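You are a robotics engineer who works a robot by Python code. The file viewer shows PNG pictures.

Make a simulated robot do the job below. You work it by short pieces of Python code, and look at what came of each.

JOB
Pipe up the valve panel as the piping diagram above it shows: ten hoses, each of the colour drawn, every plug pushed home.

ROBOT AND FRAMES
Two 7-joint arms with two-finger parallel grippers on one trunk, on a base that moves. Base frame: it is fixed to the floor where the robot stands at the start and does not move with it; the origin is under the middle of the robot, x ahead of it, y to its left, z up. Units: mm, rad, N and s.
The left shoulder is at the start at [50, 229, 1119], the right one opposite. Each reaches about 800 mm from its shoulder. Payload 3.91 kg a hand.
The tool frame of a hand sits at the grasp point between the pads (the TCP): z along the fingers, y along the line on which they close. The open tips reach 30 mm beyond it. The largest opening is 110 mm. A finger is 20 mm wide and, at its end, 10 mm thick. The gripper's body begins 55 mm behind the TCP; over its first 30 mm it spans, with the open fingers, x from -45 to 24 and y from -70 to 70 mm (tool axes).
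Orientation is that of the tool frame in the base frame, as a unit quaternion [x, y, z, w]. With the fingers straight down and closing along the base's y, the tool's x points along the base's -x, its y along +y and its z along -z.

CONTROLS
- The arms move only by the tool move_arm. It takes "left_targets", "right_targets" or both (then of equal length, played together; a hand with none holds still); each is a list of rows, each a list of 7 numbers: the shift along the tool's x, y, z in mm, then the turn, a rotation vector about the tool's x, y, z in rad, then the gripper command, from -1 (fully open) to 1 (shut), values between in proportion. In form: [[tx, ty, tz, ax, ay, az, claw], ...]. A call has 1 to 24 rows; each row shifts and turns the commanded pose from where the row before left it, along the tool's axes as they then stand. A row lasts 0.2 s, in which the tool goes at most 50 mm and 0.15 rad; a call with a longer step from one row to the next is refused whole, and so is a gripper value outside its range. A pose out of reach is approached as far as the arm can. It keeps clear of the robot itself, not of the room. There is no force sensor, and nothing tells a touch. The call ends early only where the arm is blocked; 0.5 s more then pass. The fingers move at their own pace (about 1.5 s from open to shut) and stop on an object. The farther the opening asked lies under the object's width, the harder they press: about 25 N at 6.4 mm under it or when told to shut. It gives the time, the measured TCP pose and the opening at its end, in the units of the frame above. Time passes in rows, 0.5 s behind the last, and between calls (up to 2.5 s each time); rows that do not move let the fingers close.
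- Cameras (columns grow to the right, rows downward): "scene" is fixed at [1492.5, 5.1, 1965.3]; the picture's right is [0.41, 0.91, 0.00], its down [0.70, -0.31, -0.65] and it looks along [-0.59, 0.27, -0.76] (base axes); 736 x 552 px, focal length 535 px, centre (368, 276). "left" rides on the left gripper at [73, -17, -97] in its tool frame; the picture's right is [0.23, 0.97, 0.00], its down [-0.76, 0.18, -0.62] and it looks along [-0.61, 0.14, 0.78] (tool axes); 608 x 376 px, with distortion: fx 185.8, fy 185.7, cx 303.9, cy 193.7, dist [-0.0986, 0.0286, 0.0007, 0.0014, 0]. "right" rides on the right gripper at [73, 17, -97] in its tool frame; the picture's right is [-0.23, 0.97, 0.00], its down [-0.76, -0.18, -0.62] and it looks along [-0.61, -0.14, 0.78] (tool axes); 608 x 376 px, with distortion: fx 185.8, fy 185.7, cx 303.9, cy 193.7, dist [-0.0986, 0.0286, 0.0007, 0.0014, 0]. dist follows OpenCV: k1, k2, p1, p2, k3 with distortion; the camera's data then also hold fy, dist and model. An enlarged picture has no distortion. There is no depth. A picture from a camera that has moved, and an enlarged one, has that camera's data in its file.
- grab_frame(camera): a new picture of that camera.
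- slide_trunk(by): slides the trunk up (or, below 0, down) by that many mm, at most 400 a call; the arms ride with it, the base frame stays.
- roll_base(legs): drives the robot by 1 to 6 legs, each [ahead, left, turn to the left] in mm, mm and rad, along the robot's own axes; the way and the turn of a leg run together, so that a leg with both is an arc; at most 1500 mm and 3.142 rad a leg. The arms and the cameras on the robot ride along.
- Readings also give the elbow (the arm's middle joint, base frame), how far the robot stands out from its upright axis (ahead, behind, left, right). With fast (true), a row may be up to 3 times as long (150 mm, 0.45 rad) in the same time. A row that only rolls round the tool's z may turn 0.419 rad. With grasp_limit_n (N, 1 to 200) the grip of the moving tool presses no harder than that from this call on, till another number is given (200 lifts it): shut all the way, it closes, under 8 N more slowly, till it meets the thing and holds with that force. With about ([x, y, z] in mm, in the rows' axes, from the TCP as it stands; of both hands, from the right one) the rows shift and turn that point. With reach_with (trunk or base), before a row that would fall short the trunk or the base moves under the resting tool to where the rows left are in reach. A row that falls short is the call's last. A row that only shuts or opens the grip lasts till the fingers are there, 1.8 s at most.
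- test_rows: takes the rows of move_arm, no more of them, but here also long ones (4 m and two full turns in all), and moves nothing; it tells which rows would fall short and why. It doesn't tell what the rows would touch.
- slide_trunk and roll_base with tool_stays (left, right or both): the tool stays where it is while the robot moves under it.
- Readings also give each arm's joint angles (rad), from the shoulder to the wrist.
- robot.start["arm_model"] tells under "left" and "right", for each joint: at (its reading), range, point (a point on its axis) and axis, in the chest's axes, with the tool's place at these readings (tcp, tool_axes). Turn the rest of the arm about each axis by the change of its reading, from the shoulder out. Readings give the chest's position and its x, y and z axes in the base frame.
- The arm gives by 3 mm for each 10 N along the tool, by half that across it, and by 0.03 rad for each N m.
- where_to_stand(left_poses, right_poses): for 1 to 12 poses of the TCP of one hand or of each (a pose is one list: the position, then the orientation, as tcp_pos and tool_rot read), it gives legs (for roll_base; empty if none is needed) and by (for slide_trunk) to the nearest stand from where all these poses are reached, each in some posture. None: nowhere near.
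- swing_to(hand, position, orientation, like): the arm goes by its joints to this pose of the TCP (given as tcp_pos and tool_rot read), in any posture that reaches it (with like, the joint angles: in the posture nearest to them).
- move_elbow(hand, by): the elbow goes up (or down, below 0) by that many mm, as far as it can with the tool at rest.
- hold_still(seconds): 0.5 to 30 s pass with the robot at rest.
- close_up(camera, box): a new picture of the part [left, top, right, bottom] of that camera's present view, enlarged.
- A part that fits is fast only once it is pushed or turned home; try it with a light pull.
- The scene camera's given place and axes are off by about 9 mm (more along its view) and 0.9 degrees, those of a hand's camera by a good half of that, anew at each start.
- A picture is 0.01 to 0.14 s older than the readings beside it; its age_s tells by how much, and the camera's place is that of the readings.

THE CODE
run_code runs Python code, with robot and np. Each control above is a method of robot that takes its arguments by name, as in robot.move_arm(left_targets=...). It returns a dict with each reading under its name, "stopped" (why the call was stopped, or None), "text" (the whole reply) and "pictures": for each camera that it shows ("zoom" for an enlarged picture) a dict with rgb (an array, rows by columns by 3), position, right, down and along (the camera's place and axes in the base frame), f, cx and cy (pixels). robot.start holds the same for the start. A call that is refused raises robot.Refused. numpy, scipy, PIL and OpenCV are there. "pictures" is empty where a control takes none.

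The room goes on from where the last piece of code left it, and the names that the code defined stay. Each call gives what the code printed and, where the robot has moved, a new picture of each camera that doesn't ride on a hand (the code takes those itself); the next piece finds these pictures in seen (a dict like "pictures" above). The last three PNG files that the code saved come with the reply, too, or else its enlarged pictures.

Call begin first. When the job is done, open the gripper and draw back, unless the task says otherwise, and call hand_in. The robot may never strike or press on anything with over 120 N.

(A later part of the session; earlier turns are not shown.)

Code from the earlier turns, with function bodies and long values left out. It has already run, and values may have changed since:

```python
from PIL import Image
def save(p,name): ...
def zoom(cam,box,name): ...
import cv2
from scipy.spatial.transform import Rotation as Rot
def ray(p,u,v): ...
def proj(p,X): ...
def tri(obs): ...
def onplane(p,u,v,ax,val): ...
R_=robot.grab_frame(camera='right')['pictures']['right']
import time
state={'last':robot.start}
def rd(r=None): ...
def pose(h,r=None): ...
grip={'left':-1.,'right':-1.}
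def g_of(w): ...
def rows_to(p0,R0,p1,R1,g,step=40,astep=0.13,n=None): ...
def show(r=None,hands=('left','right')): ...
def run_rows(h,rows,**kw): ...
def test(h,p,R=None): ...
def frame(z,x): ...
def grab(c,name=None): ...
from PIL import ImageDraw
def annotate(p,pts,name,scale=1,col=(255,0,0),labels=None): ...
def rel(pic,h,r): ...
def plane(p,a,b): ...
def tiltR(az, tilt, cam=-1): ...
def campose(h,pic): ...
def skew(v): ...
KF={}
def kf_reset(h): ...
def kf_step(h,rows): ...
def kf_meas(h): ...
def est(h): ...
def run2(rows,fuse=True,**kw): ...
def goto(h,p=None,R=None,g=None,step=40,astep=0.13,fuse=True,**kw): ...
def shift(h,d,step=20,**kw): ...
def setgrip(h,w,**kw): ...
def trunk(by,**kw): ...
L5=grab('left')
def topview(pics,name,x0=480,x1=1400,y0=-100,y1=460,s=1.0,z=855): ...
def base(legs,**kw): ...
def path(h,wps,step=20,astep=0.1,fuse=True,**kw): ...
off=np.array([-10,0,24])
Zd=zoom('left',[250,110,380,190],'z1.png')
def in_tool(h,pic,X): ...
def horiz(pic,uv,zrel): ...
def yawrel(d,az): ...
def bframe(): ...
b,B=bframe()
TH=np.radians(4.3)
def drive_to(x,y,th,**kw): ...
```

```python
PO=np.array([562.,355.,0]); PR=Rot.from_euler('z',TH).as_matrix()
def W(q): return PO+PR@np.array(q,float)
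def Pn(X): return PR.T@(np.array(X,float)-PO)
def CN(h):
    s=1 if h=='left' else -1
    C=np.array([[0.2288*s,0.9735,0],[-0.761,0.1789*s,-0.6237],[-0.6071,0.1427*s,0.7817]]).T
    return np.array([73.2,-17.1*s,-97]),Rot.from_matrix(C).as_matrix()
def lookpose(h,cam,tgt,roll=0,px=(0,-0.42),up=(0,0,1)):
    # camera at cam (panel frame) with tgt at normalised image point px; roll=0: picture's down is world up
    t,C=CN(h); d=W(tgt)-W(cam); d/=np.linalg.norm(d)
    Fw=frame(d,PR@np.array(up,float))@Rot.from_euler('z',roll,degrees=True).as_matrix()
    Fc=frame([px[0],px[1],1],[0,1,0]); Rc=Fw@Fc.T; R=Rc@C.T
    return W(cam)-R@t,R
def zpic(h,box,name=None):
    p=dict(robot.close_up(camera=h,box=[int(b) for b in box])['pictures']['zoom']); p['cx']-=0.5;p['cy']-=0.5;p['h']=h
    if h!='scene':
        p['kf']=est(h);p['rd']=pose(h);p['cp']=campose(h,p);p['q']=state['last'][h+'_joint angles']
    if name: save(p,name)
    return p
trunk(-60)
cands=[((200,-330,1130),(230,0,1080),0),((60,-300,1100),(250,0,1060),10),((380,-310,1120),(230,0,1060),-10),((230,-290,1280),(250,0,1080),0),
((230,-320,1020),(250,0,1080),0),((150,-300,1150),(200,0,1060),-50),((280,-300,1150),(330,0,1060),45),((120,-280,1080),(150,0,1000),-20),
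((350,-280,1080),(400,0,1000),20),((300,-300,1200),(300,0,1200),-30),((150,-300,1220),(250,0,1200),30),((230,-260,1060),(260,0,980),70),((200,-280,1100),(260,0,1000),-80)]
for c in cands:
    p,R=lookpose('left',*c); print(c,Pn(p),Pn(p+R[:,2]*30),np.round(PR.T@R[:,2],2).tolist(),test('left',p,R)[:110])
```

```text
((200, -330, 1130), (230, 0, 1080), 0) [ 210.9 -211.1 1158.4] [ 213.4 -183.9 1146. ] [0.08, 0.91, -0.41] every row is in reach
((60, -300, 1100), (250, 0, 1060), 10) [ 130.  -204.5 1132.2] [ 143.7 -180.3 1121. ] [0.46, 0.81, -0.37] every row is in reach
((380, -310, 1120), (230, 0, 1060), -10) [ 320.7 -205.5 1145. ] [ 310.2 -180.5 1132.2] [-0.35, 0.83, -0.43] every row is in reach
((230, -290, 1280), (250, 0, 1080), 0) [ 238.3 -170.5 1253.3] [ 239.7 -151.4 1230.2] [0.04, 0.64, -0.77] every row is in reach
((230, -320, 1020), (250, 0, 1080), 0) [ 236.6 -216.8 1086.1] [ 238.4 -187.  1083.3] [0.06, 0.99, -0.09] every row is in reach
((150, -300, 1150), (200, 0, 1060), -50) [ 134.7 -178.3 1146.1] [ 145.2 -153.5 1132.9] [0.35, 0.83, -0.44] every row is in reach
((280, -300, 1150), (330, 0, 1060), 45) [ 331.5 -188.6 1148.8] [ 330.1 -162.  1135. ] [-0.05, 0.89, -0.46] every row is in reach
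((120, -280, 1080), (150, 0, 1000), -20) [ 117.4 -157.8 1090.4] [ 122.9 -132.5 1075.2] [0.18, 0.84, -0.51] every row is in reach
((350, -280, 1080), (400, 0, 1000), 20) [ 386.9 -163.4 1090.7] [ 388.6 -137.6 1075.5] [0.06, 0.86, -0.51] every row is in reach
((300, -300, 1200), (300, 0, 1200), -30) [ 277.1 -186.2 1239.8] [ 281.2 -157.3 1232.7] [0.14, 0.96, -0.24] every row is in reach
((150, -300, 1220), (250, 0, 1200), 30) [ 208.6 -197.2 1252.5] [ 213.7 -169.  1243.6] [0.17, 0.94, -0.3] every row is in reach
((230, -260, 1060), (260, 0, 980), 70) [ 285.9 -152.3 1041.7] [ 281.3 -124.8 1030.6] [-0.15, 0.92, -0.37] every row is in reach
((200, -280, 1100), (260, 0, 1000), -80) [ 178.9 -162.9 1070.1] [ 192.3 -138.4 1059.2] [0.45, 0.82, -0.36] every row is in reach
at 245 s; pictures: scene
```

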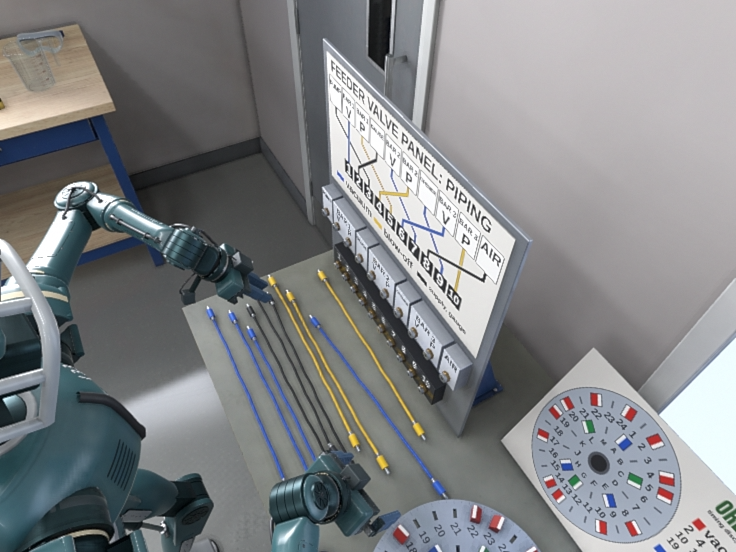

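```python
shift('right',[0,-40,100])
cal={'left':[],'right':[]}
t0=time.time()
order=[0,4,1,7,5,12,9,3,10,6,11,8,2]
for i in order:
    p,R=lookpose('left',*cands[i]); goto('left',p,R,g=-1)
    rd(robot.hold_still(seconds=0.5))
    cal['left'].append(zpic('left',[190,30,420,185]))
    print(i,KF['left']['y'][:3],np.round(KF['left']['y'][3:],4).tolist(),state['last']['left_elbow'])
print(time.time()-t0)
def mosaic(ps,name,cols=3,s=0.66):
    ims=[cv2.resize(p['rgb'] if isinstance(p,dict) else p,None,fx=s,fy=s,interpolation=cv2.INTER_AREA) for p in ps]
    while len(ims)%cols: ims.append(np.zeros_like(ims[0]))
    Image.fromarray(np.vstack([np.hstack(ims[i:i+cols]) for i in range(0,len(ims),cols)])).save(name)
mosaic(cal['left'],'m.png')
```

```text
0 [ 1.8 -1.5 -2. ] [0.0002, -0.002, -0.0029] [527.2, -161.7, 1189.0]
4 [ 0.5 -0.7  0.1] [-0.0013, -0.0045, 0.0013] [544.9, -157.7, 1125.2]
1 [ 1.5 -0.  -0.1] [-0.0035, 0.0047, 0.0012] [498.4, -266.5, 1221.6]
7 [-1.3  0.5  0.2] [0.0027, 0.0007, 0.0054] [508.7, -209.5, 1197.8]
5 [ 0.1 -0.7 -0.8] [0.0005, -0.0038, 0.0026] [500.3, -231.6, 1207.5]
12 [ 0.6 -2.3 -0.8] [-0.0022, -0.0002, -0.0022] [509.5, -205.5, 1164.5]
9 [-0.9 -0.4  1.5] [-0.002, -0.0012, 0.0036] [567.8, -95.7, 1219.7]
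3 [-0.5 -1.6  0.6] [-0.0031, 0.0015, 0.0022] [589.8, -84.1, 1284.6]
10 [0.9 0.6 0.3] [0.0014, -0.0014, -0.0031] [521.8, -168.9, 1240.9]
6 [-0.1  1.  -1.9] [0.0036, -0.0035, -0.0034] [633.4, -40.1, 1236.6]
11 [-0.6 -0.4 -0.4] [0.0014, 0.0081, 0.0027] [629.7, -39.3, 1208.9]
8 [-0.9  2.4 -0.7] [-0.0036, -0.0007, -0.001] [668.6, -20.5, 1179.5]
2 [ 0.9  0.5 -0.6] [0.0026, 0.0034, -0.0016] [677.7, -13.4, 1186.9]
27.175595998764038
at 276 s; pictures: scene, m.png
```

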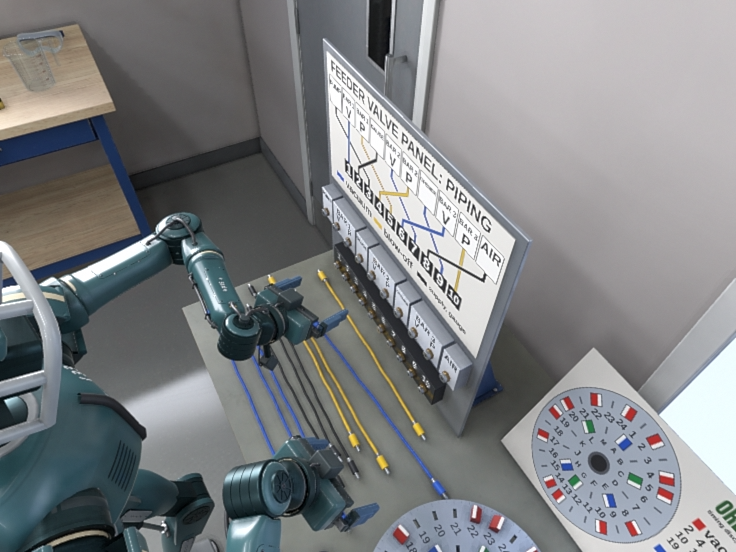

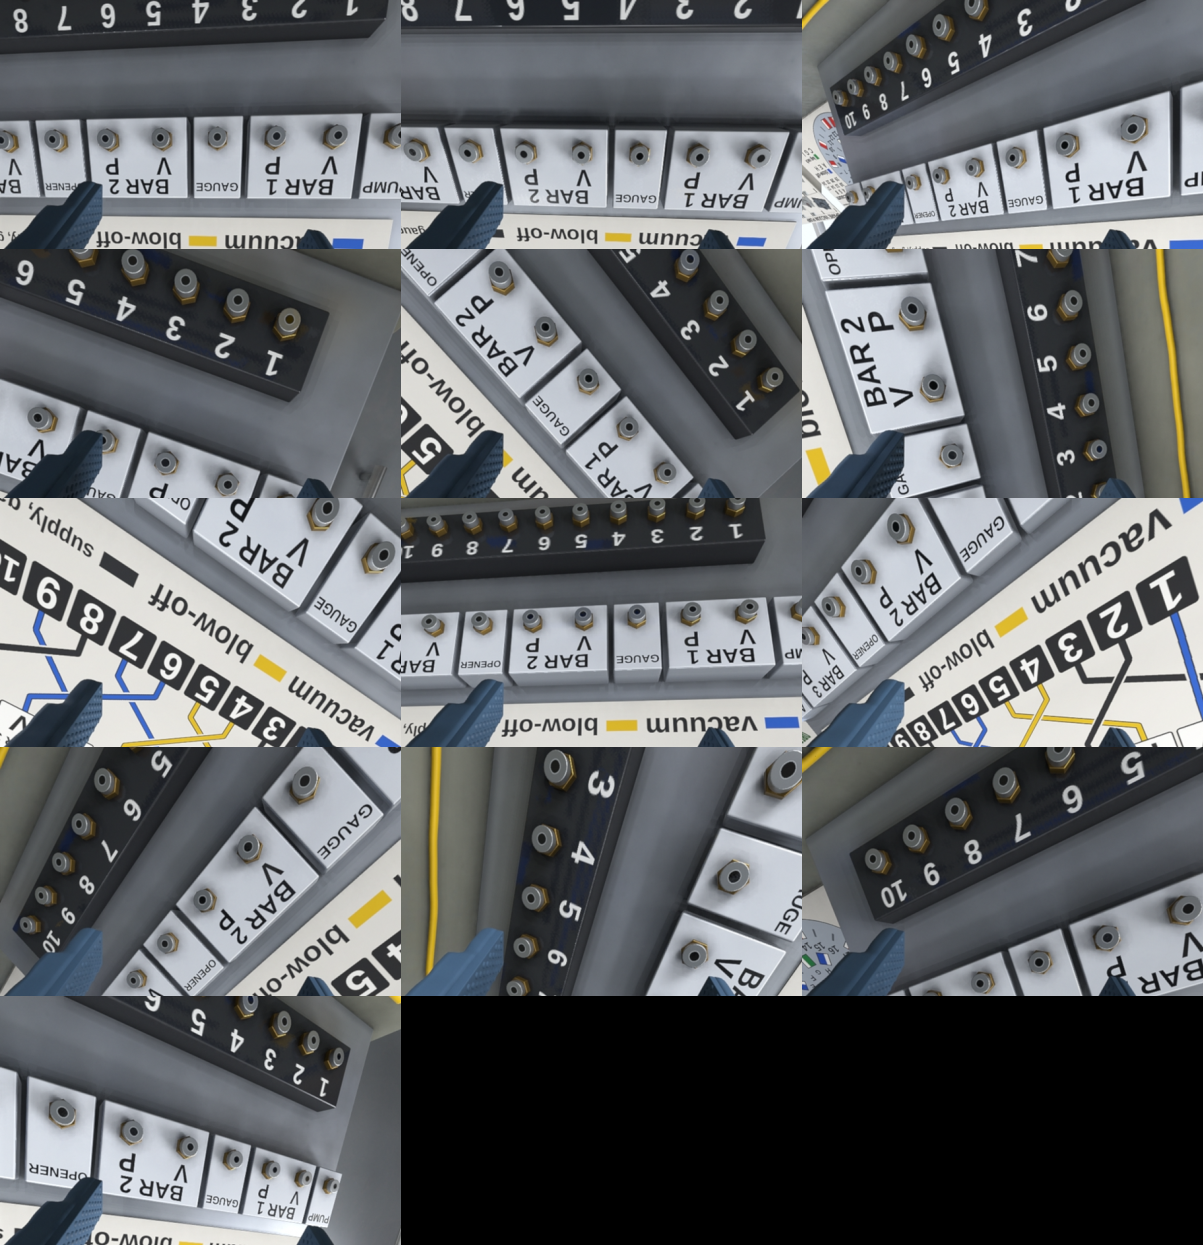

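```python
p,R=lookpose('left',(270,-400,1230),(280,0,1290),0); print(Pn(p),test('left',p,R)[:150])
goto('left',p,R); D1=zpic('left',[150,10,460,200]); Image.fromarray(D1['rgb'][::-1,::-1]).resize((1216,752),Image.LANCZOS).save('d.png')
goto('left',W([40,-290,1180]),PR@tiltR(90,40))
candr=[((360,-330,1100),(330,0,1020),0),((330,-330,1020),(310,0,1020),0),((500,-300,1130),(310,0,1010),-10),((440,-290,1130),(410,0,990),20),((410,-300,1150),(360,0,1010),50),
((360,-290,1120),(300,0,1000),80),((260,-300,1200),(260,0,1150),30),((330,-290,1280),(310,0,1030),0),((410,-300,1220),(310,0,1150),-30),((280,-300,1150),(230,0,1010),-45),((330,-280,1060),(300,0,1000),-70),((210,-290,1080),(160,0,1000),-20),((200,-310,1120),(330,0,1010),10)]
for c in candr:
    p,R=lookpose('right',*c); t=test('right',p,R)
    if 'every row' not in t: print('skip',c,t[:150]); continue
    goto('right',p,R,g=-1); rd(robot.hold_still(seconds=0.5))
    cal['right'].append(zpic('right',[190,30,420,185]))
    print(Pn(p),KF['right']['y'][:3],Pn(state['last']['right_elbow']))
mosaic(cal['right'],'m.png')
```

```text
[ 272.7 -294.3 1292.3] left hand would fall short: row 6 (row 6: joint 4 at its end (1 is at the shoulder); short by 8.0 mm and 0.017 rad; the last pose is in reach with the
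time_s: 277.0 ['left hand out of reach, approached as far as the arm can: row 5 (row 5: joint 4 at its end (1 is at the shoulder); short by 6.0 mm and 0.017 rad)']
KF reset left [221.469, 18.185, 104.7, 0.68, 0.237, -0.11]
time_s: 277.8 ['left hand out of reach, approached as far as the arm can: row 1 (row 1: joint 4 at its end (1 is at the shoulder); short by 26.0 mm and 0.07 rad)']
[ 348.9 -209.1 1117.9] [-2.2  0.7 -1.3] [ 634.4 -383.6 1341. ]
[ 323.  -216.4 1065.9] [ 0.5 -0.7  0.9] [ 571.5 -377.9 1297.1]
[ 427.8 -201.  1136.4] [ 0.5 -1.3 -0.5] [ 753.  -429.4 1384.6]
[ 443.  -167.8 1119.7] [ 0.4 -0.9 -1.6] [ 739.9 -402.7 1349.4]
[ 425.6 -180.1 1129.3] [ 0.5 -0.1  0.5] [ 771.6 -396.3 1310.7]
[ 382.3 -174.6 1084.7] [-0.3 -1.5  0.2] [ 757.2 -374.3 1215.3]
skip ((260, -300, 1200), (260, 0, 1150), 30) right hand would fall short: row 4, 5, 6 (row 4: the arm would meet the other arm; short by 6.0 mm and 0.035 rad; the last pose is in reach with the t
KF reset right [2.954, 2.133, -3.108, 0.031, 0.002, 0.04]
[ 321.9 -174.1 1240.6] [ 3.   2.1 -3.1] [ 609.2 -406.1 1377.9]
KF reset right [-14.624, -1.176, 13.12, -0.095, -0.005, -0.115]
[ 350.3 -193.7 1234.2] [-14.6  -1.2  13.1] [ 624.5 -435.7 1423. ]
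skip ((280, -300, 1150), (230, 0, 1010), -45) right hand would fall short: row 1, 2, 3, 4, 5, 6 (row 1: the arm would meet the other arm; short by 25.0 mm and 0.052 rad; another posture of the arm
skip ((330, -280, 1060), (300, 0, 1000), -70) right hand would fall short: row 1, 2, 3, 4, 5, 6 (row 1: the arm would meet the other arm; short by 34.0 mm and 0.122 rad; another posture of the arm
skip ((210, -290, 1080), (160, 0, 1000), -20) right hand would fall short: row 1, 2, 3, 4, 5, 6 (row 1: the arm would meet the other arm; short by 36.0 mm and 0.035 rad; no clear posture reaches t
skip ((200, -310, 1120), (330, 0, 1010), 10) right hand would fall short: row 1, 2, 3, 4, 5, 6 (row 1: the arm would meet the other arm; short by 23.0 mm and 0.175 rad; the last pose is in reach
at 295 s; pictures: scene, d.png, m.png
```

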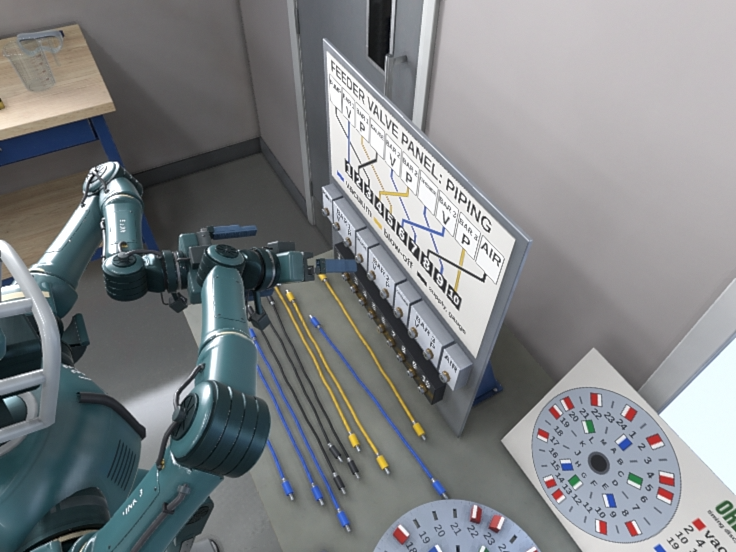

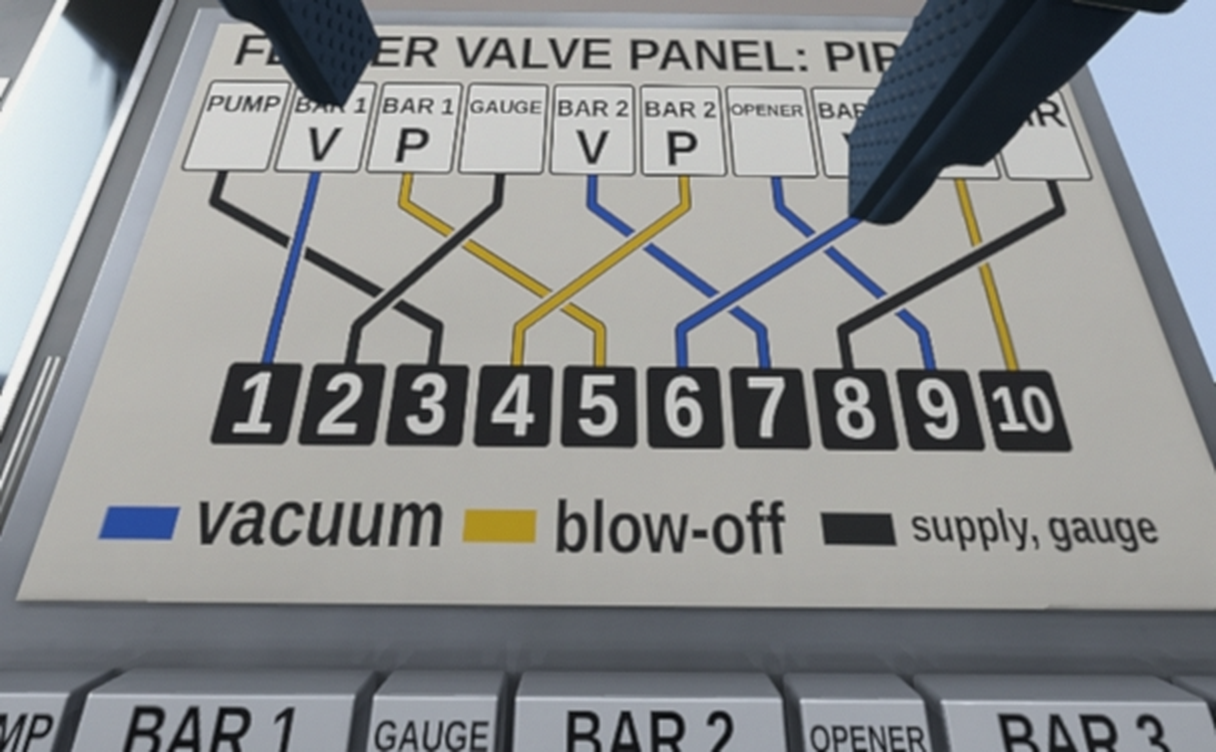

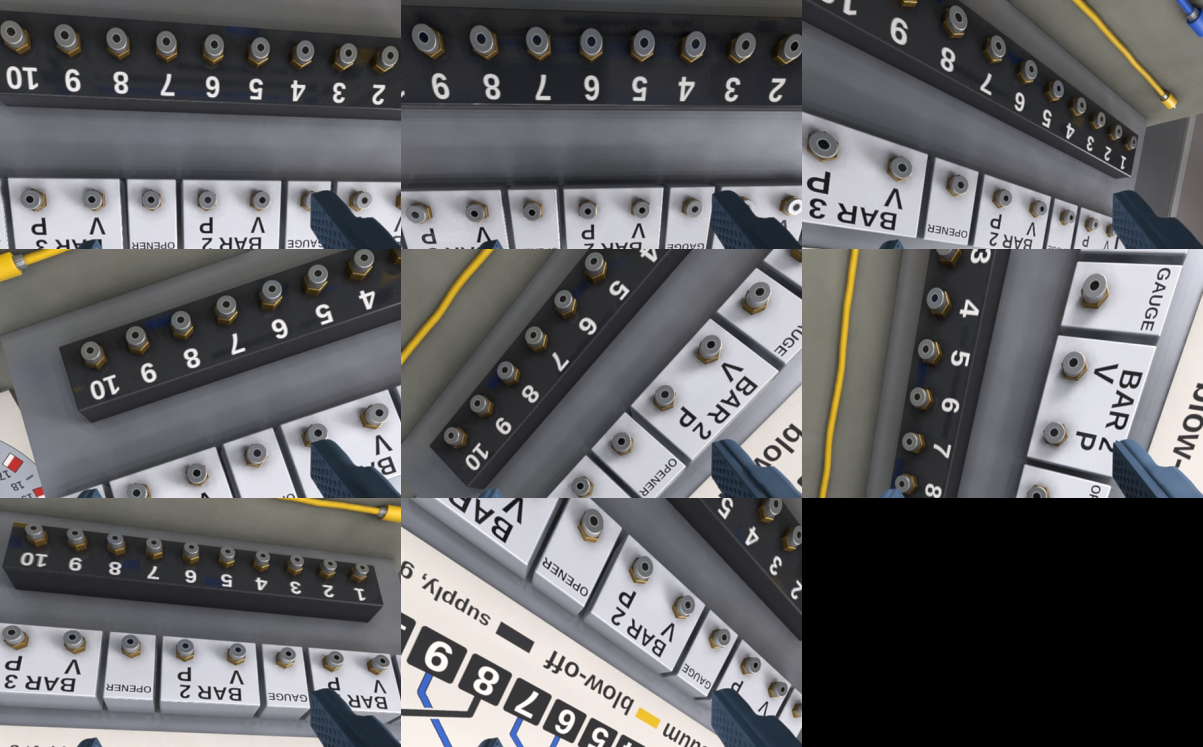

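```python
print(state['last']['text'][:300]); show()
for h in('left','right'): print(h,Pn(pose(h)[0]),Pn(est(h)[0]),np.round(PR.T@pose(h)[1][:,2],3).tolist(), np.round(Rot.from_matrix(pose(h)[1]@est(h)[1].T).as_rotvec(),3).tolist())
zoom('scene',[130,190,370,370],'z1.png');grab('left','l.png');grab('right','r.png');
```

```text
time_s: 295.1
left_tcp_pos: [864.2, 75.9, 1270.8]
left_tool_rot: [-0.465, 0.629, 0.487, 0.389]
left_width: 110.2
left_joint angles: [1.726, 0.885, -1.236, 2.55, 0.654, -1.641, 1.157]
left_elbow: [561.4, -106.7, 1256.9]
right_tcp_pos: [911.3, 187.0, 1247.7]
right_tool_rot: [0.827, -0.277, -0.217, -0.
left p [ 864.2   75.9 1270.8] z [0.036, 0.974, -0.223] x [-0.265, -0.206, -0.942] w 110.2 elb [561.4, -106.7, 1256.9] q [1.73, 0.88, -1.24, 2.55, 0.65, -1.64, 1.16]
right p [ 911.3  187.  1247.7] z [-0.116, 0.846, -0.521] x [0.752, -0.268, -0.602] w 110.0 elb [1217.4, -32.6, 1423.0] q [2.33, -0.03, -1.95, 1.59, -1.87, 1.17, -2.24]
t 295.1 base [1039.6, -329.1, 1.644] chest [1037.5, -328.3, 1215.4] stopped None
left [ 280.4 -301.  1270.8] [ 262.2 -288.5 1284.7] [0.109, 0.969, -0.223] [-0.051, 0.048, -0.119]
right [ 335.7 -193.7 1247.7] [ 335.6 -193.8 1247.3] [-0.052, 0.852, -0.521] [-0.0, 0.001, -0.002]
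at 295 s; pictures: z1.png, l.png, r.png
```

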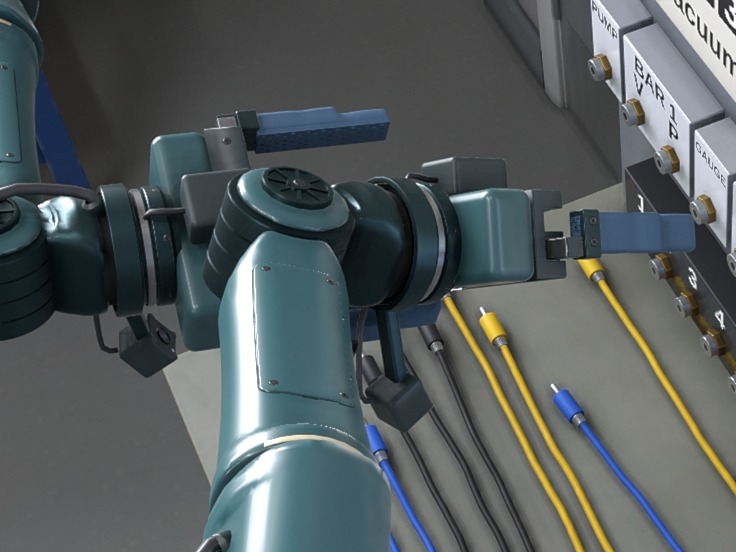

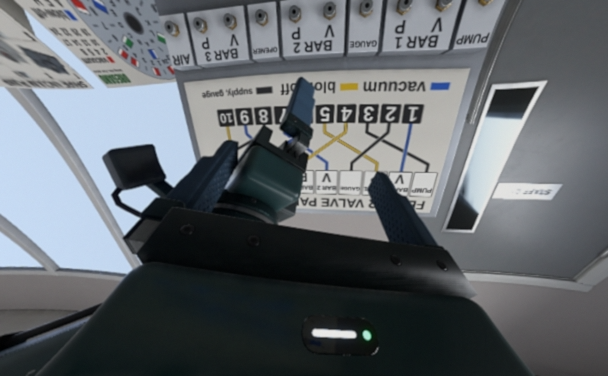

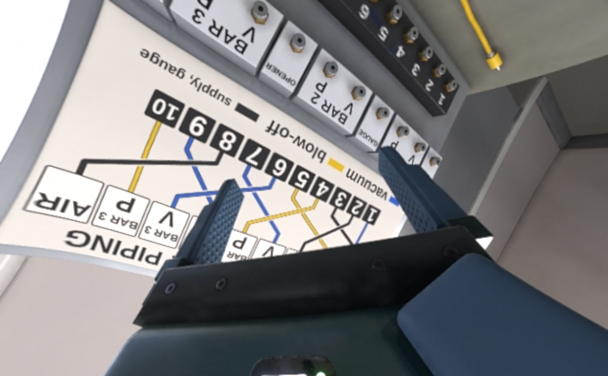

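```python
class Halt(Exception): pass
def run2(rows,fuse=True,tol=None,**kw):
    n=len(next(iter(rows.values())))
    for i in range(0,n,24):
        r=rd(robot.move_arm(**{h+'_targets':v[i:i+24] for h,v in rows.items()},**kw))
        msgs=[l for l in r['text'].split('\n') if 'short' in l or 'out of reach' in l]
        bad=[]
        for h,v in rows.items():
            kf_step(h,v[i:i+24])
            k=KF[h];p,R=pose(h); y=np.r_[p-k['p'],Rot.from_matrix(R@k['R'].T).as_rotvec()];k['y']=y
            if r['stopped'] or msgs: kf_reset(h)
            elif fuse:
                if np.linalg.norm(y[:3])>6.5 or np.linalg.norm(y[3:])>0.03: bad.append((h,np.round(y,3).tolist()))
                else: kf_meas(h)
        if r['stopped'] or msgs or bad: raise Halt(str((r['stopped'],msgs,bad)))
    return r
r=shift('right',PR@[20,5,45],step=10,fuse=False); kf_reset('right')
for h in('left','right'): print(h,Pn(pose(h)[0]),Pn(est(h)[0]))
zoom('scene',[130,190,370,370],'z1.png');grab('right','r.png');
```

```text
left [ 280.3 -297.  1279.7] [ 262.2 -288.5 1284.7]
right [ 353.7 -190.4 1286.2] [ 353.7 -190.4 1286.2]
at 296 s; pictures: scene, z1.png, r.png
```

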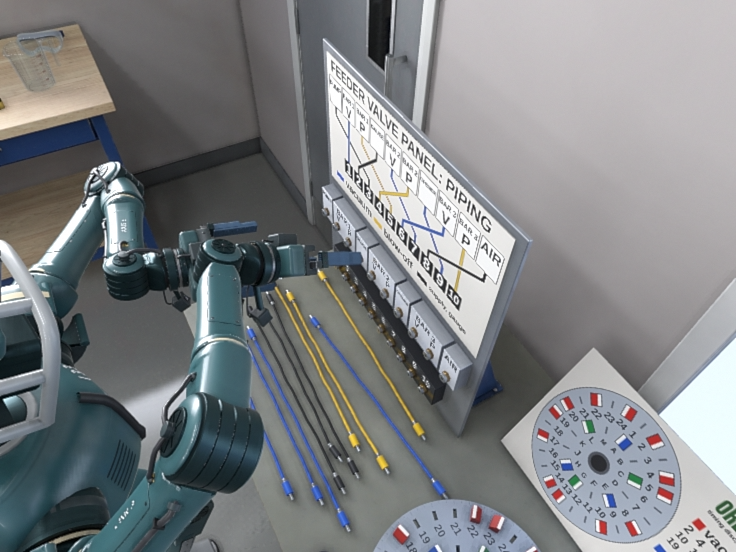

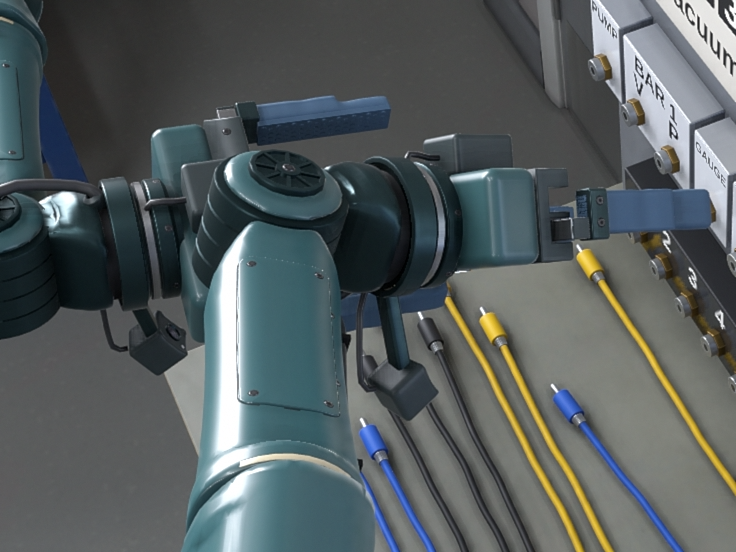

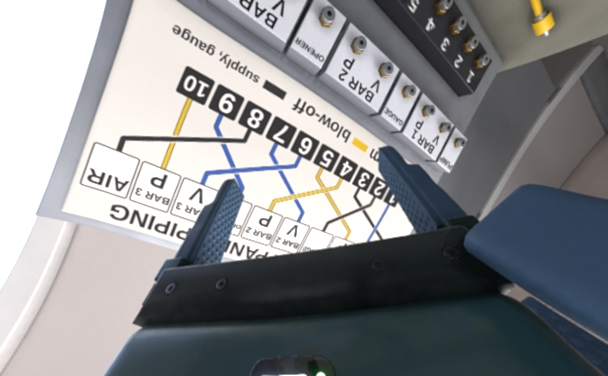

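```python
for d in([10,5,30],[25,5,25]):
    r=shift('right',PR@d,step=10,fuse=False)
    for h in('left','right'): print(h,Pn(pose(h)[0]),Pn(est(h)[0]),np.round(Rot.from_matrix(pose(h)[1]@est(h)[1].T).as_rotvec(),3).tolist())
zoom('scene',[130,160,370,340],'z1.png');grab('right','r.png');
```

```text
left [ 263.8 -288.3 1284.4] [ 262.2 -288.5 1284.7] [-0.0, 0.002, -0.002]
right [ 373.8 -187.8 1312.9] [ 363.7 -185.4 1316.2] [0.011, -0.031, 0.097]
left [ 264.2 -288.4 1284.6] [ 262.2 -288.5 1284.7] [0.001, 0.001, 0.003]
right [ 399.8 -180.  1339.5] [ 388.7 -180.4 1341.2] [0.01, -0.031, 0.102]
at 299 s; pictures: scene, z1.png, r.png
```

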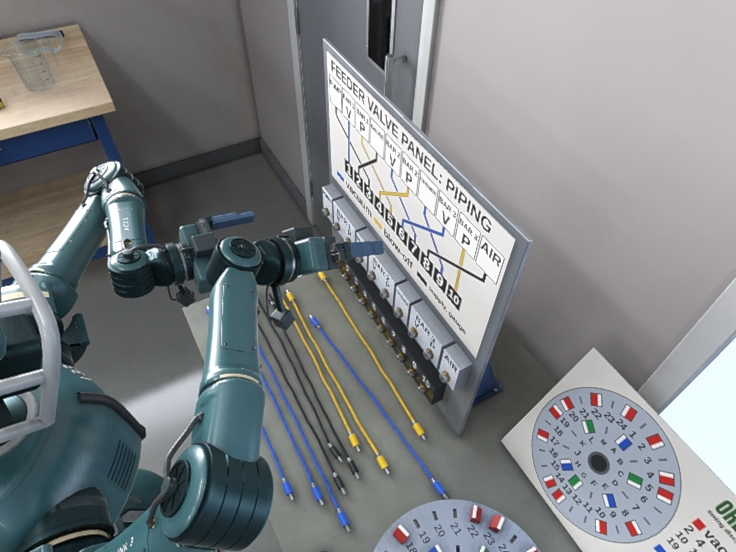

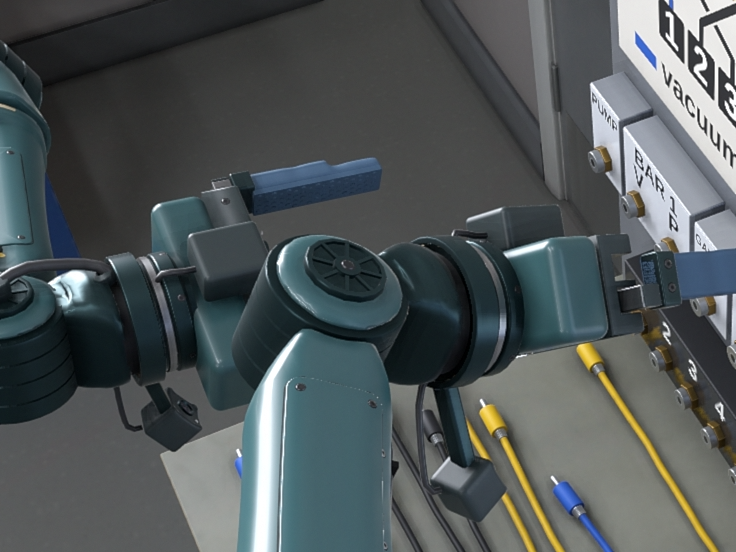

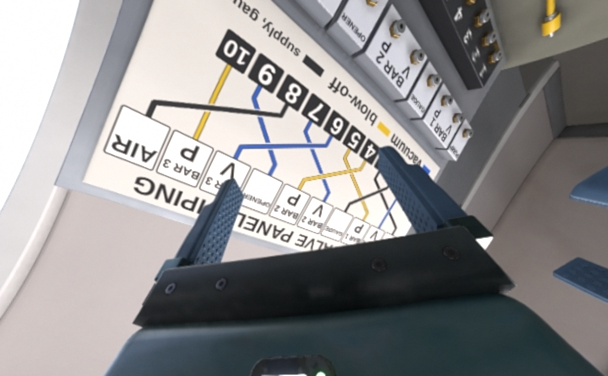

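```python
kf_reset('right');kf_reset('left')
def boxpts(x0,x1,y0,y1,z0,z1,s=12):
    g=[np.linspace(a,b,max(2,int(np.ceil((b-a)/s))+1)) for a,b in((x0,x1),(y0,y1),(z0,z1))]
    P=np.stack(np.meshgrid(*g,indexing='ij'),-1).reshape(-1,3)
    m=(P[:,0]==x0)|(P[:,0]==x1)|(P[:,1]==y0)|(P[:,1]==y1)|(P[:,2]==z0)|(P[:,2]==z1)
    return P[m]
def cylpts(r,z0,z1):
    return np.array([[r*np.cos(a),r*np.sin(a),z] for z in np.linspace(z0,z1,8) for a in np.linspace(0,6.28,16,endpoint=False)])
def hand_parts(h,w):
    s=1 if h=='left' else -1; hw=w/2
    f=np.vstack([boxpts(-10,10,a,b,z0,z1,7) for a,b,z0,z1 in((hw,hw+10,0,30),(-hw-10,-hw,0,30),(hw,hw+15,-50,0),(-hw-15,-hw,-50,0))])
    body=np.vstack([boxpts(-25,25,-max(55,hw+15),max(55,hw+15),-118,-52),boxpts(-46,-25,-22,22,-105,-55),cylpts(44,-175,-118),cylpts(50,-235,-175)])
    t,C=CN(h); cam=np.vstack([(C@boxpts(-18,18,-18,18,-34,2).T).T+t, np.linspace([30,0,-140],t-C[:,2]*25,6)])
    return dict(fingers=f,body=body,cam=cam)
# obstacles in the panel frame: (u0,u1,v0,v1,z0,z1)
OBS=dict(table=(-12,2000,-428,270,810,850),panel=(-5,570,0,170,850,1480),manif=(60,500,-48,0,905,990),upper=(10,555,-55,0,1040,1125),disc=(670,1100,-370,10,850,1030),sign=(620,1300,0,270,850,1250))
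def boxdist(P,b):
    lo=np.array(b[0::2]);hi=np.array(b[1::2]);d=np.maximum(lo-P,P-hi)
    return np.where((d>0).any(1),np.linalg.norm(np.maximum(d,0),axis=1),d.max(1))
from scipy.spatial import cKDTree
def world_pts(h,p,R,w=None):
    if w is None:w=state['last'][h+'_width']
    return {k:(p+v@R.T-PO)@PR for k,v in hand_parts(h,w).items()}
def other_pts(h):
    o='left' if h=='right' else 'right';p,R=est(o);P=np.vstack(list(world_pts(o,p,R).values()))
    e=Pn(state['last'][o+'_elbow']);wr=Pn(p-R[:,2]*190)
    return cKDTree(P),cKDTree(np.linspace(e,wr,15))
def clear(h,p,R,w=None,oth=None):
    out={};oth=oth or other_pts(h)
    for k,P in world_pts(h,p,R,w).items():
        for n,b in OBS.items(): out[k+'-'+n]=float(boxdist(P,b).min())
        out[k+'-hand']=float(min(oth[0].query(P)[0].min()-6,oth[1].query(P)[0].min()-50))
    return out
def clear_path(h,wps,w=None,n=8):
    p0,R0=est(h);best={};oth=other_pts(h)
    for p,R in wps:
        if R is None:R=R0
        rv=Rot.from_matrix(R0.T@R).as_rotvec()
        for s in np.linspace(0,1,n+1)[1:]:
            for k,v in clear(h,p0+s*(np.array(p)-p0),R0@Rot.from_rotvec(s*rv).as_matrix(),w,oth).items(): best[k]=min(best.get(k,1e9),v)
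        p0,R0=np.array(p,float),R
    return sorted([(round(v,1),k) for k,v in best.items()])
def test_path(h,wps):
    p0,R0=est(h);rows=[];n=max(2,min(8,24//len(wps)))
    for p,R in wps:
        if R is None:R=R0
        rows+=rows_to(p0,R0,np.array(p,float),R,grip[h],n=n);p0,R0=np.array(p,float),R
    return robot.test_rows(**{h+'_targets':rows})['text']
def safe(h,wps,margin=20,step=40,astep=0.13,ignore=(),g=None,**kw):
    if isinstance(wps,tuple): wps=[wps]
    c=[x for x in clear_path(h,wps) if x[1] not in ignore]
    if c[0][0]<margin: raise Halt('clearance '+str(c[:4]))
    t=test_path(h,wps)
    if 'every row is in reach' not in t: raise Halt(t)
    if g is not None: grip[h]=g
    return path(h,wps,step=step,astep=astep,**kw)
def shw(*hs):
    for h in hs or('left','right'):
        p,R=est(h);r=state['last'];print(h,'P',Pn(p),'z',np.round(PR.T@R[:,2],2).tolist(),'x',np.round(PR.T@R[:,0],2).tolist(),'w',r[h+'_width'],'elb',Pn(r[h+'_elbow']),'q',np.round(r[h+'_joint angles'],2).tolist())
print(clear_path('right',[(W([520,-200,1300]),None)])[:4])
safe('right',(W([520,-200,1300]),None),margin=5)
safe('right',(W([600,-230,1200]),PR@tiltR(110,45)))
safe('left',[(W([230,-220,1240]),PR@tiltR(90,65)),(W([40,-230,1150]),PR@tiltR(95,40))])
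shw()
```

```text
[(49.0, 'fingers-hand'), (53.4, 'body-hand'), (113.8, 'cam-hand'), (126.3, 'fingers-panel')]
left P [  40.9 -228.8 1149.2] z [-0.05, 0.64, -0.77] x [0.06, -0.76, -0.64] w 110.0 elb [-108.8 -596.1 1216.9] q [1.42, 1.4, -1.15, 2.03, 1.21, -1.29, 0.73]
right P [ 599.1 -229.7 1199.5] z [-0.24, 0.66, -0.71] x [0.24, -0.66, -0.71] w 110.0 elb [ 897.  -520.7 1344.4] q [2.32, 0.97, -2.04, 2.13, -1.74, 0.94, -2.23]
at 304 s; pictures: scene
```

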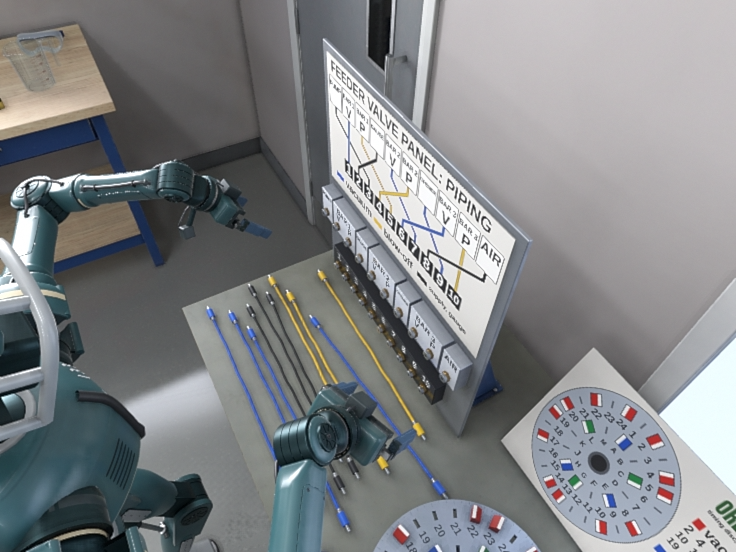

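```python
cal['right']=cal['right'][:6]
safe('left',(W([-60,-230,1150]),None))
for c in [((410,-300,1220),(310,0,1100),-30),((330,-290,1250),(310,0,1030),0),((280,-300,1150),(230,0,1010),-45),((330,-280,1060),(300,0,1000),-70),((240,-290,1080),(180,0,1000),-20),((220,-310,1120),(330,0,1010),10),((260,-300,1180),(260,0,1030),30),((540,-230,1000),(400,0,990),0)]:
    p,R=lookpose('right',*c)
    try: safe('right',(p,R),margin=30)
    except Halt as e: print('skip',c,str(e)[:150]); continue
    rd(robot.hold_still(seconds=0.5)); cal['right'].append(zpic('right',[190,30,420,185]))
shw()
a=cal['left'];
def mp(i,x,y): return (a[i],(x-(i%3)*401)/0.66,(y-(i//3)*249)/0.66)
for n,o in dict(L1=[mp(3,289,322),mp(4,775,378),mp(7,735,504),mp(12,338,1056)],L10=[mp(11,876,860),mp(9,28,925),mp(2,839,97)],U2=[mp(0,339,134),mp(1,761,157),mp(2,1133,127),mp(7,748,607)],U6=[mp(0,108,138),mp(1,524,153),mp(5,912,312),mp(9,203,901)]).items():
    X,e=tri(o);print(n,Pn(X),e)
mosaic(cal['right'][6:],'m.png')
```

```text
skip ((540, -230, 1000), (400, 0, 990), 0) clearance [(13.9, 'fingers-upper'), (55.2, 'fingers-manif'), (62.1, 'body-disc'), (68.9, 'fingers-panel')]
left P [ -60.5 -229.7 1150.5] z [-0.05, 0.64, -0.77] x [0.06, -0.77, -0.64] w 110.0 elb [-115.  -633.1 1220.6] q [1.36, 1.53, -1.1, 1.82, 1.37, -1.18, 0.39]
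right P [ 282.9 -180.7 1164.7] z [-0.14, 0.76, -0.64] x [-0.27, -0.65, -0.71] w 110.0 elb [ 603.4 -365.  1247.8] q [1.65, -0.09, -1.44, 1.41, -2.36, 1.48, -1.44]
L1 [ 94.  -46.2 933.3] [1.1, 4.1, 4.4, 2.2]
L10 [495.3 -40.4 934.6] [0.7, 0.9, 0.4]
U2 [  98.3  -49.1 1074.9] [0.7, 0.2, 0.5, 0.4]
U6 [ 323.1  -43.5 1073.9] [2.3, 1.6, 4.6, 3.5]
at 321 s; pictures: scene, m.png
```

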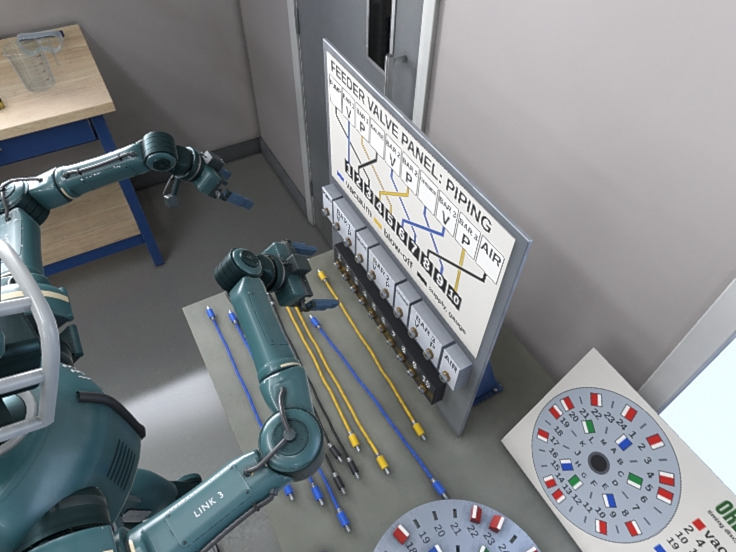

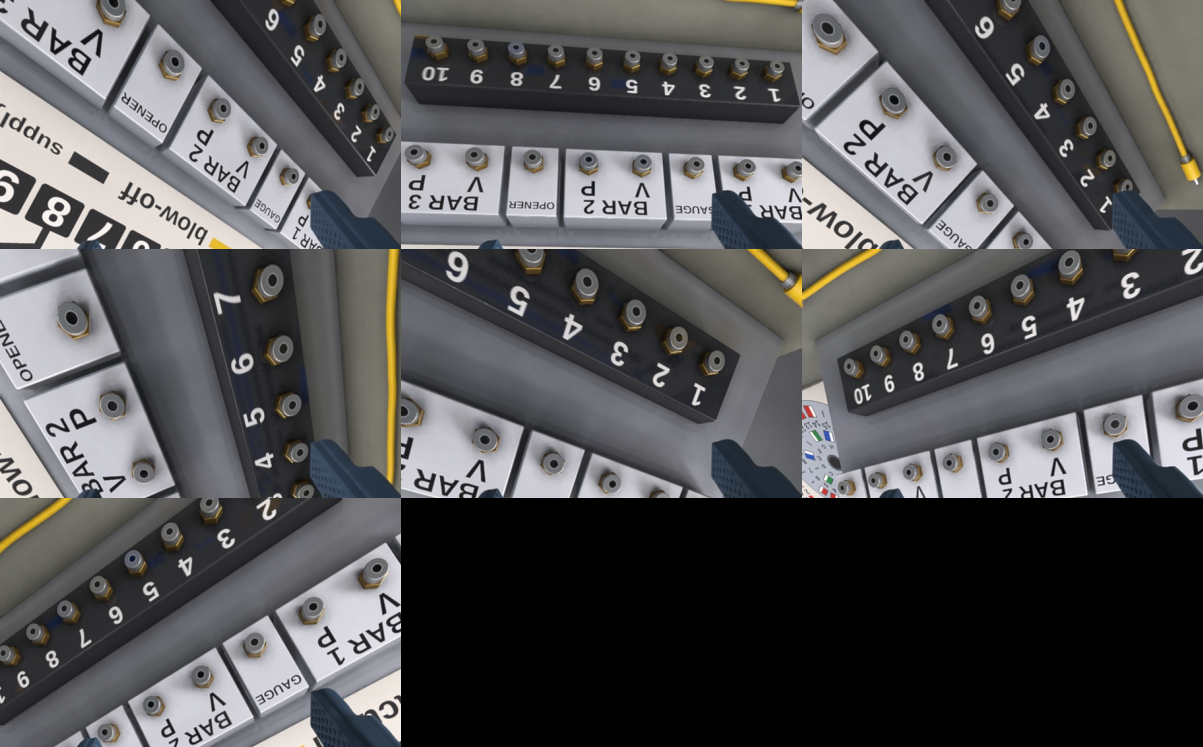

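```python
SOCK={f'L{i+1}':np.array([93+44.8*i,-44,934.]) for i in range(10)}
SOCK.update({f'U{i+1}':np.array([42.5+56*i,-46,1074.]) for i in range(10)})
SW={k:W(v) for k,v in SOCK.items()}
def patch(p,X,half=18,s=5,axes=None):
    a,b=axes if axes is not None else (PR[:,0],np.array([0,0,-1.]))
    g=np.arange(-half*s,half*s+1)/s;A,B=np.meshgrid(g,g)
    P=X+A[...,None]*a+B[...,None]*b
    uv=proj(p,P.reshape(-1,3)).reshape(*A.shape,2).astype(np.float32)
    return cv2.remap(p['rgb'],uv[...,0],uv[...,1],cv2.INTER_CUBIC,borderMode=cv2.BORDER_REPLICATE)
def hole_tmpl(s=5,r0=3.0,r1=6.0):
    g=np.arange(-int(r1*s),int(r1*s)+1)/s;A,B=np.meshgrid(g,g);r=np.hypot(A,B)
    return np.clip((r-r0)/0.8+0.5,0,1).astype(np.float32),(r<=r1).astype(np.float32)
def subpix(M):
    j,i=np.unravel_index(np.argmax(M),M.shape);di=dj=0
    if 0<i<M.shape[1]-1 and 0<j<M.shape[0]-1:
        di=0.5*(M[j,i-1]-M[j,i+1])/(M[j,i-1]-2*M[j,i]+M[j,i+1]-1e-12);dj=0.5*(M[j-1,i]-M[j+1,i])/(M[j-1,i]-2*M[j,i]+M[j+1,i]-1e-12)
    return i+di,j+dj,M[j,i]
def find_hole(p,X,search=12,s=5):
    uv=proj(p,X);H,Wd=p['rgb'].shape[:2]
    if (X-p['position'])@p['along']<30 or not(0<uv[0]<Wd and 0<uv[1]<H): return None
    half=search+6;im=patch(p,X,half,s).astype(np.float32).mean(2);T,m=hole_tmpl(s)
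    M=cv2.matchTemplate(im,T,cv2.TM_CCOEFF_NORMED,mask=m);M[~np.isfinite(M)]=0
    i,j,sc=subpix(M);Xh=X+PR[:,0]*(i/s-search)+np.array([0,0,-1.])*(j/s-search)
    uv=proj(p,Xh)
    if not(10<uv[0]<Wd-10 and 10<uv[1]<H-10): return None
    return uv,sc,Xh
views=cal['left']+cal['right'];obs=[];th=[]
for vi,p in enumerate(views):
    for k,X in SW.items():
        f=find_hole(p,X)
        if f and f[1]>0.8: obs.append((vi,k,f[0],f[1])); th.append(patch(p,f[2],10,3))
print(len(obs),{k:sum(o[1]==k for o in obs) for k in SW})
mosaic(th[:200],'m.png',cols=20,s=1)
```

```text
251 {'L1': 8, 'L2': 10, 'L3': 12, 'L4': 17, 'L5': 16, 'L6': 15, 'L7': 15, 'L8': 13, 'L9': 10, 'L10': 7, 'U1': 1, 'U2': 8, 'U3': 15, 'U4': 20, 'U5': 26, 'U6': 22, 'U7': 19, 'U8': 11, 'U9': 5, 'U10': 1}
at 321 s; pictures: m.png
```

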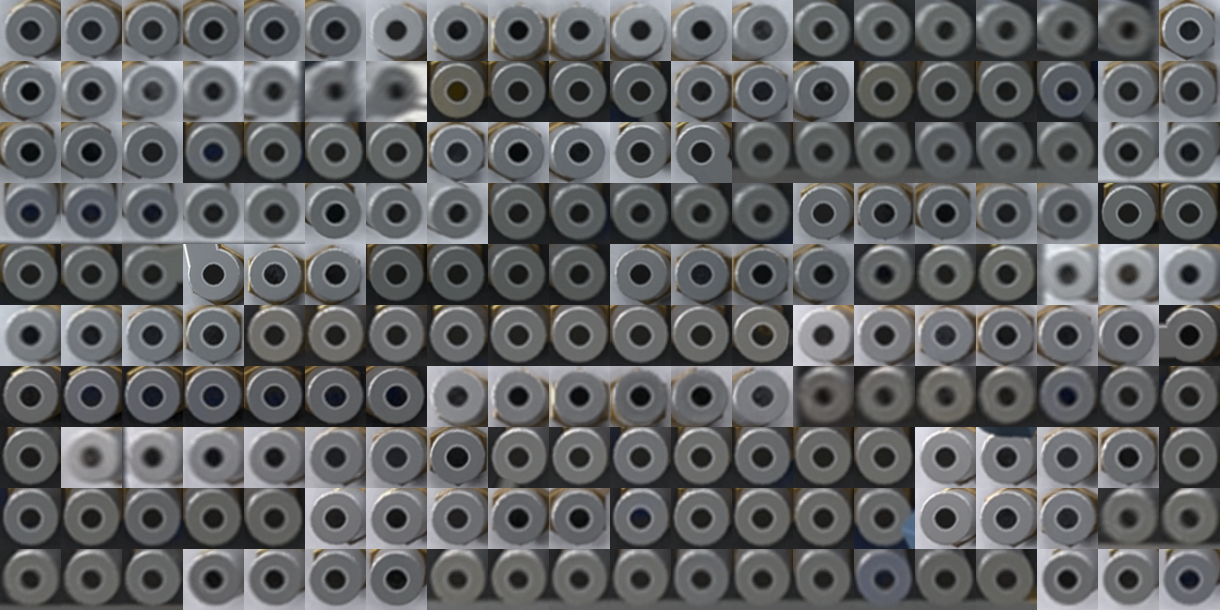

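```python
from scipy.optimize import least_squares
XC={h:CN(h) for h in('left','right')}
def cam_at(pic,p,R,X=None):
    t,C=X or XC[pic['h']]; Rc=R@C; q=dict(pic); q.update(position=p+R@t,right=Rc[:,0],down=Rc[:,1],along=Rc[:,2]); return q
keys=list(SW)
def prior(p):
    # fuse the filter's pose with the camera-derived reading
    (a,A),(b,B)=p['kf'],p['cp']
    return a+0.25*(b-a),A@Rot.from_rotvec(0.25*Rot.from_matrix(A.T@B).as_rotvec()).as_matrix()
pri=[prior(p) for p in views];nv=len(views)
def unpack(x):
    Xs={h:(CN(h)[0]+x[6*i:6*i+3],CN(h)[1]@Rot.from_rotvec(x[6*i+3:6*i+6]/100).as_matrix()) for i,h in enumerate(('left','right'))}
    d=x[12:12+6*nv].reshape(nv,6);S_=x[12+6*nv:].reshape(-1,3)
    return Xs,d,S_
S0=np.array([SW[k] for k in keys])
byv=[[o for o in obs if o[0]==vi] for vi in range(nv)]
def res(x,parts=False):
    Xs,d,dS=unpack(x);r=[]
    for vi,p in enumerate(views):
        if not byv[vi]:continue
        q=cam_at(p,pri[vi][0]+d[vi,:3],Rot.from_rotvec(d[vi,3:]/100).as_matrix()@pri[vi][1],Xs[p['h']])
        idx=[keys.index(o[1]) for o in byv[vi]]
        r.append((proj(q,S0[idx]+dS[idx])-np.array([o[2] for o in byv[vi]])).ravel()/0.25)
    r=np.concatenate(r)
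    if parts:return r*0.25
    return np.r_[r,(d/np.array([.7,.7,.7,.25,.25,.25])).ravel(),x[:12]/np.tile([5,5,5,1,1,1],2),dS.ravel()/5]
sol=least_squares(res,np.zeros(12+6*nv+60),loss='soft_l1',f_scale=2)
Xs,d,dS=unpack(sol.x)
np.set_printoptions(precision=2)
cov=np.linalg.inv(sol.jac.T@sol.jac);sd=np.sqrt(np.diag(cov))
print('rms px',res(sol.x,True).std());print(sol.x[:12]);print(sd[:12]);print('pose corr sd',d.std(0))
for k,X in zip(keys,S0+dS): print(k,Pn(X))
```

```text
rms px 0.05512799349859825
[ 0.33 -3.59 -1.94  0.28 -0.25 -0.11  2.74 -2.3   5.83  0.35  0.92  0.68]
[0.39 0.38 0.82 0.13 0.13 0.14 0.39 0.36 0.83 0.12 0.13 0.15]
pose corr sd [0.44 0.36 0.43 0.12 0.15 0.12]
L1 [ 99.4  -49.29 934.74]
L2 [143.42 -49.42 934.66]
L3 [187.4  -49.53 934.58]
L4 [231.42 -49.76 934.56]
L5 [275.43 -49.87 934.5 ]
L6 [319.44 -50.07 934.46]
L7 [363.45 -50.22 934.4 ]
L8 [407.46 -50.28 934.33]
L9 [451.47 -50.5  934.28]
L10 [495.47 -50.67 934.24]
U1 [  42.07  -46.48 1074.5 ]
U2 [ 101.6   -49.37 1074.86]
U3 [ 157.61  -49.54 1074.77]
U4 [ 213.63  -49.75 1074.69]
U5 [ 269.63  -50.02 1074.62]
U6 [ 325.63  -50.23 1074.57]
U7 [ 381.62  -50.43 1074.5 ]
U8 [ 437.61  -50.65 1074.47]
U9 [ 493.53  -50.89 1074.4 ]
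U10 [ 549.1   -51.38 1074.37]
at 321 s; pictures: none, as the robot has not moved
```

```python
XC=Xs
Sw=S0+dS; good=[i for i,k in enumerate(keys) if k not in('U1','U10')]
SOCK={f'L{i+1}':np.array([(i-4.5)*44,0,934.6]) for i in range(10)}
SOCK.update({f'U{i+1}':np.array([(i-4.5)*56,0,1074.7]) for i in range(10)})
A=np.array([SOCK[keys[i]] for i in good]);B=Sw[good]
sl=np.polyfit(A[:,0],B[:,0],1),np.polyfit(A[:,0],B[:,1],1)
TH=float(np.arctan2(sl[1][0],sl[0][0]));PO=np.array([sl[0][1],sl[1][1],0]);PR=Rot.from_euler('z',TH).as_matrix()
print(np.degrees(TH),PO,np.abs(np.array([Pn(b) for b in B])-A).max(0))
SW={k:W(v) for k,v in SOCK.items()}
def calp(pic,use='fuse'):
    return cam_at(pic,*prior(pic))
def old(pic,h):
    q=dict(pic);q['h']=h
    if q.get('dist') is None:q['cx']-=0.5;q['cy']-=0.5
    return cam_at(q,*campose(h,pic))
vp=[cam_at(p,pri[i][0]+d[i,:3],Rot.from_rotvec(d[i,3:]/100).as_matrix()@pri[i][1]) for i,p in enumerate(views)]
q=old(Zd,'left')
for n,uv in dict(tip=(341,58),front=(321,124),rear=(287,231),fer=(279,260)).items(): print(n,onplane(q,*uv,2,857))
def up(p,box,s):
    im=Image.fromarray(p['rgb']).crop(box).resize(((box[2]-box[0])*s,(box[3]-box[1])*s),Image.BICUBIC);return im
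PL=dict(rs=3.0,rb=7.0,rf=4.2,stem=17.,body=24.,fer=7.,ch=2.5,rt=1.8)
def plug_rings(PL=PL):
    return [(0,PL['rt']),(PL['ch'],PL['rs']),(PL['stem'],PL['rs']),(PL['stem'],PL['rb']),(PL['stem']+PL['body'],PL['rb']),(PL['stem']+PL['body'],PL['rf']),(PL['stem']+PL['body']+PL['fer'],PL['rf'])]
def ring(c,a,r,n=40):
    F=frame(a,[0.13,0.27,0.95]);t=np.linspace(0,2*np.pi,n+1)
    return c+r*(np.outer(np.cos(t),F[:,0])+np.outer(np.sin(t),F[:,1]))
def draw(p,polys,name=None,box=None,s=2,cols=None,gain=1.0,rot=False):
    H,Wd=p['rgb'].shape[:2];box=box or[0,0,Wd,H];box=[int(b) for b in box]
    rgb=(255*(p['rgb']/255.)**(1/gain)).astype(np.uint8)
    im=up(dict(rgb=rgb),box,s);dr=ImageDraw.Draw(im)
    for i,P in enumerate(polys):
        uv=(proj(p,np.array(P))-box[:2]+0.5)*s-0.5
        c=cols[i] if cols else(255,0,0)
        if uv.ndim==1: dr.line([uv[0]-4,uv[1],uv[0]+4,uv[1]],fill=c);dr.line([uv[0],uv[1]-4,uv[0],uv[1]+4],fill=c)
        else: dr.line([tuple(x) for x in uv],fill=c)
    if rot: im=im.rotate(180)
    if name: im.save(name)
    return np.array(im)
def plug_polys(tip,a,PL=PL): return [ring(tip-a*s,a,r) for s,r in plug_rings(PL)]
tip=onplane(q,341,58,2,857);a=tip-onplane(q,279,260,2,857);a/=np.linalg.norm(a)
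p_,R_t=campose('left',Zd)
def finger_polys(p,R,w): return [[p+R@np.array([x,s*w/2,z]) for x,z in((10,0),(10,30),(-10,30),(-10,0))] for s in(-1,1)]
draw(q,plug_polys(tip,a)+finger_polys(p_,R_t,32),'z1.png',[120,20,480,376],3);
```

```text
4.088818582985227 [862.43 327.42   0.  ] [0.12 0.15 0.36]
tip [633.05 603.09 857.  ]
front [645.96 601.35 857.  ]
rear [672.02 597.53 857.  ]
fer [680.46 596.54 857.  ]
at 321 s; pictures: z1.png
```

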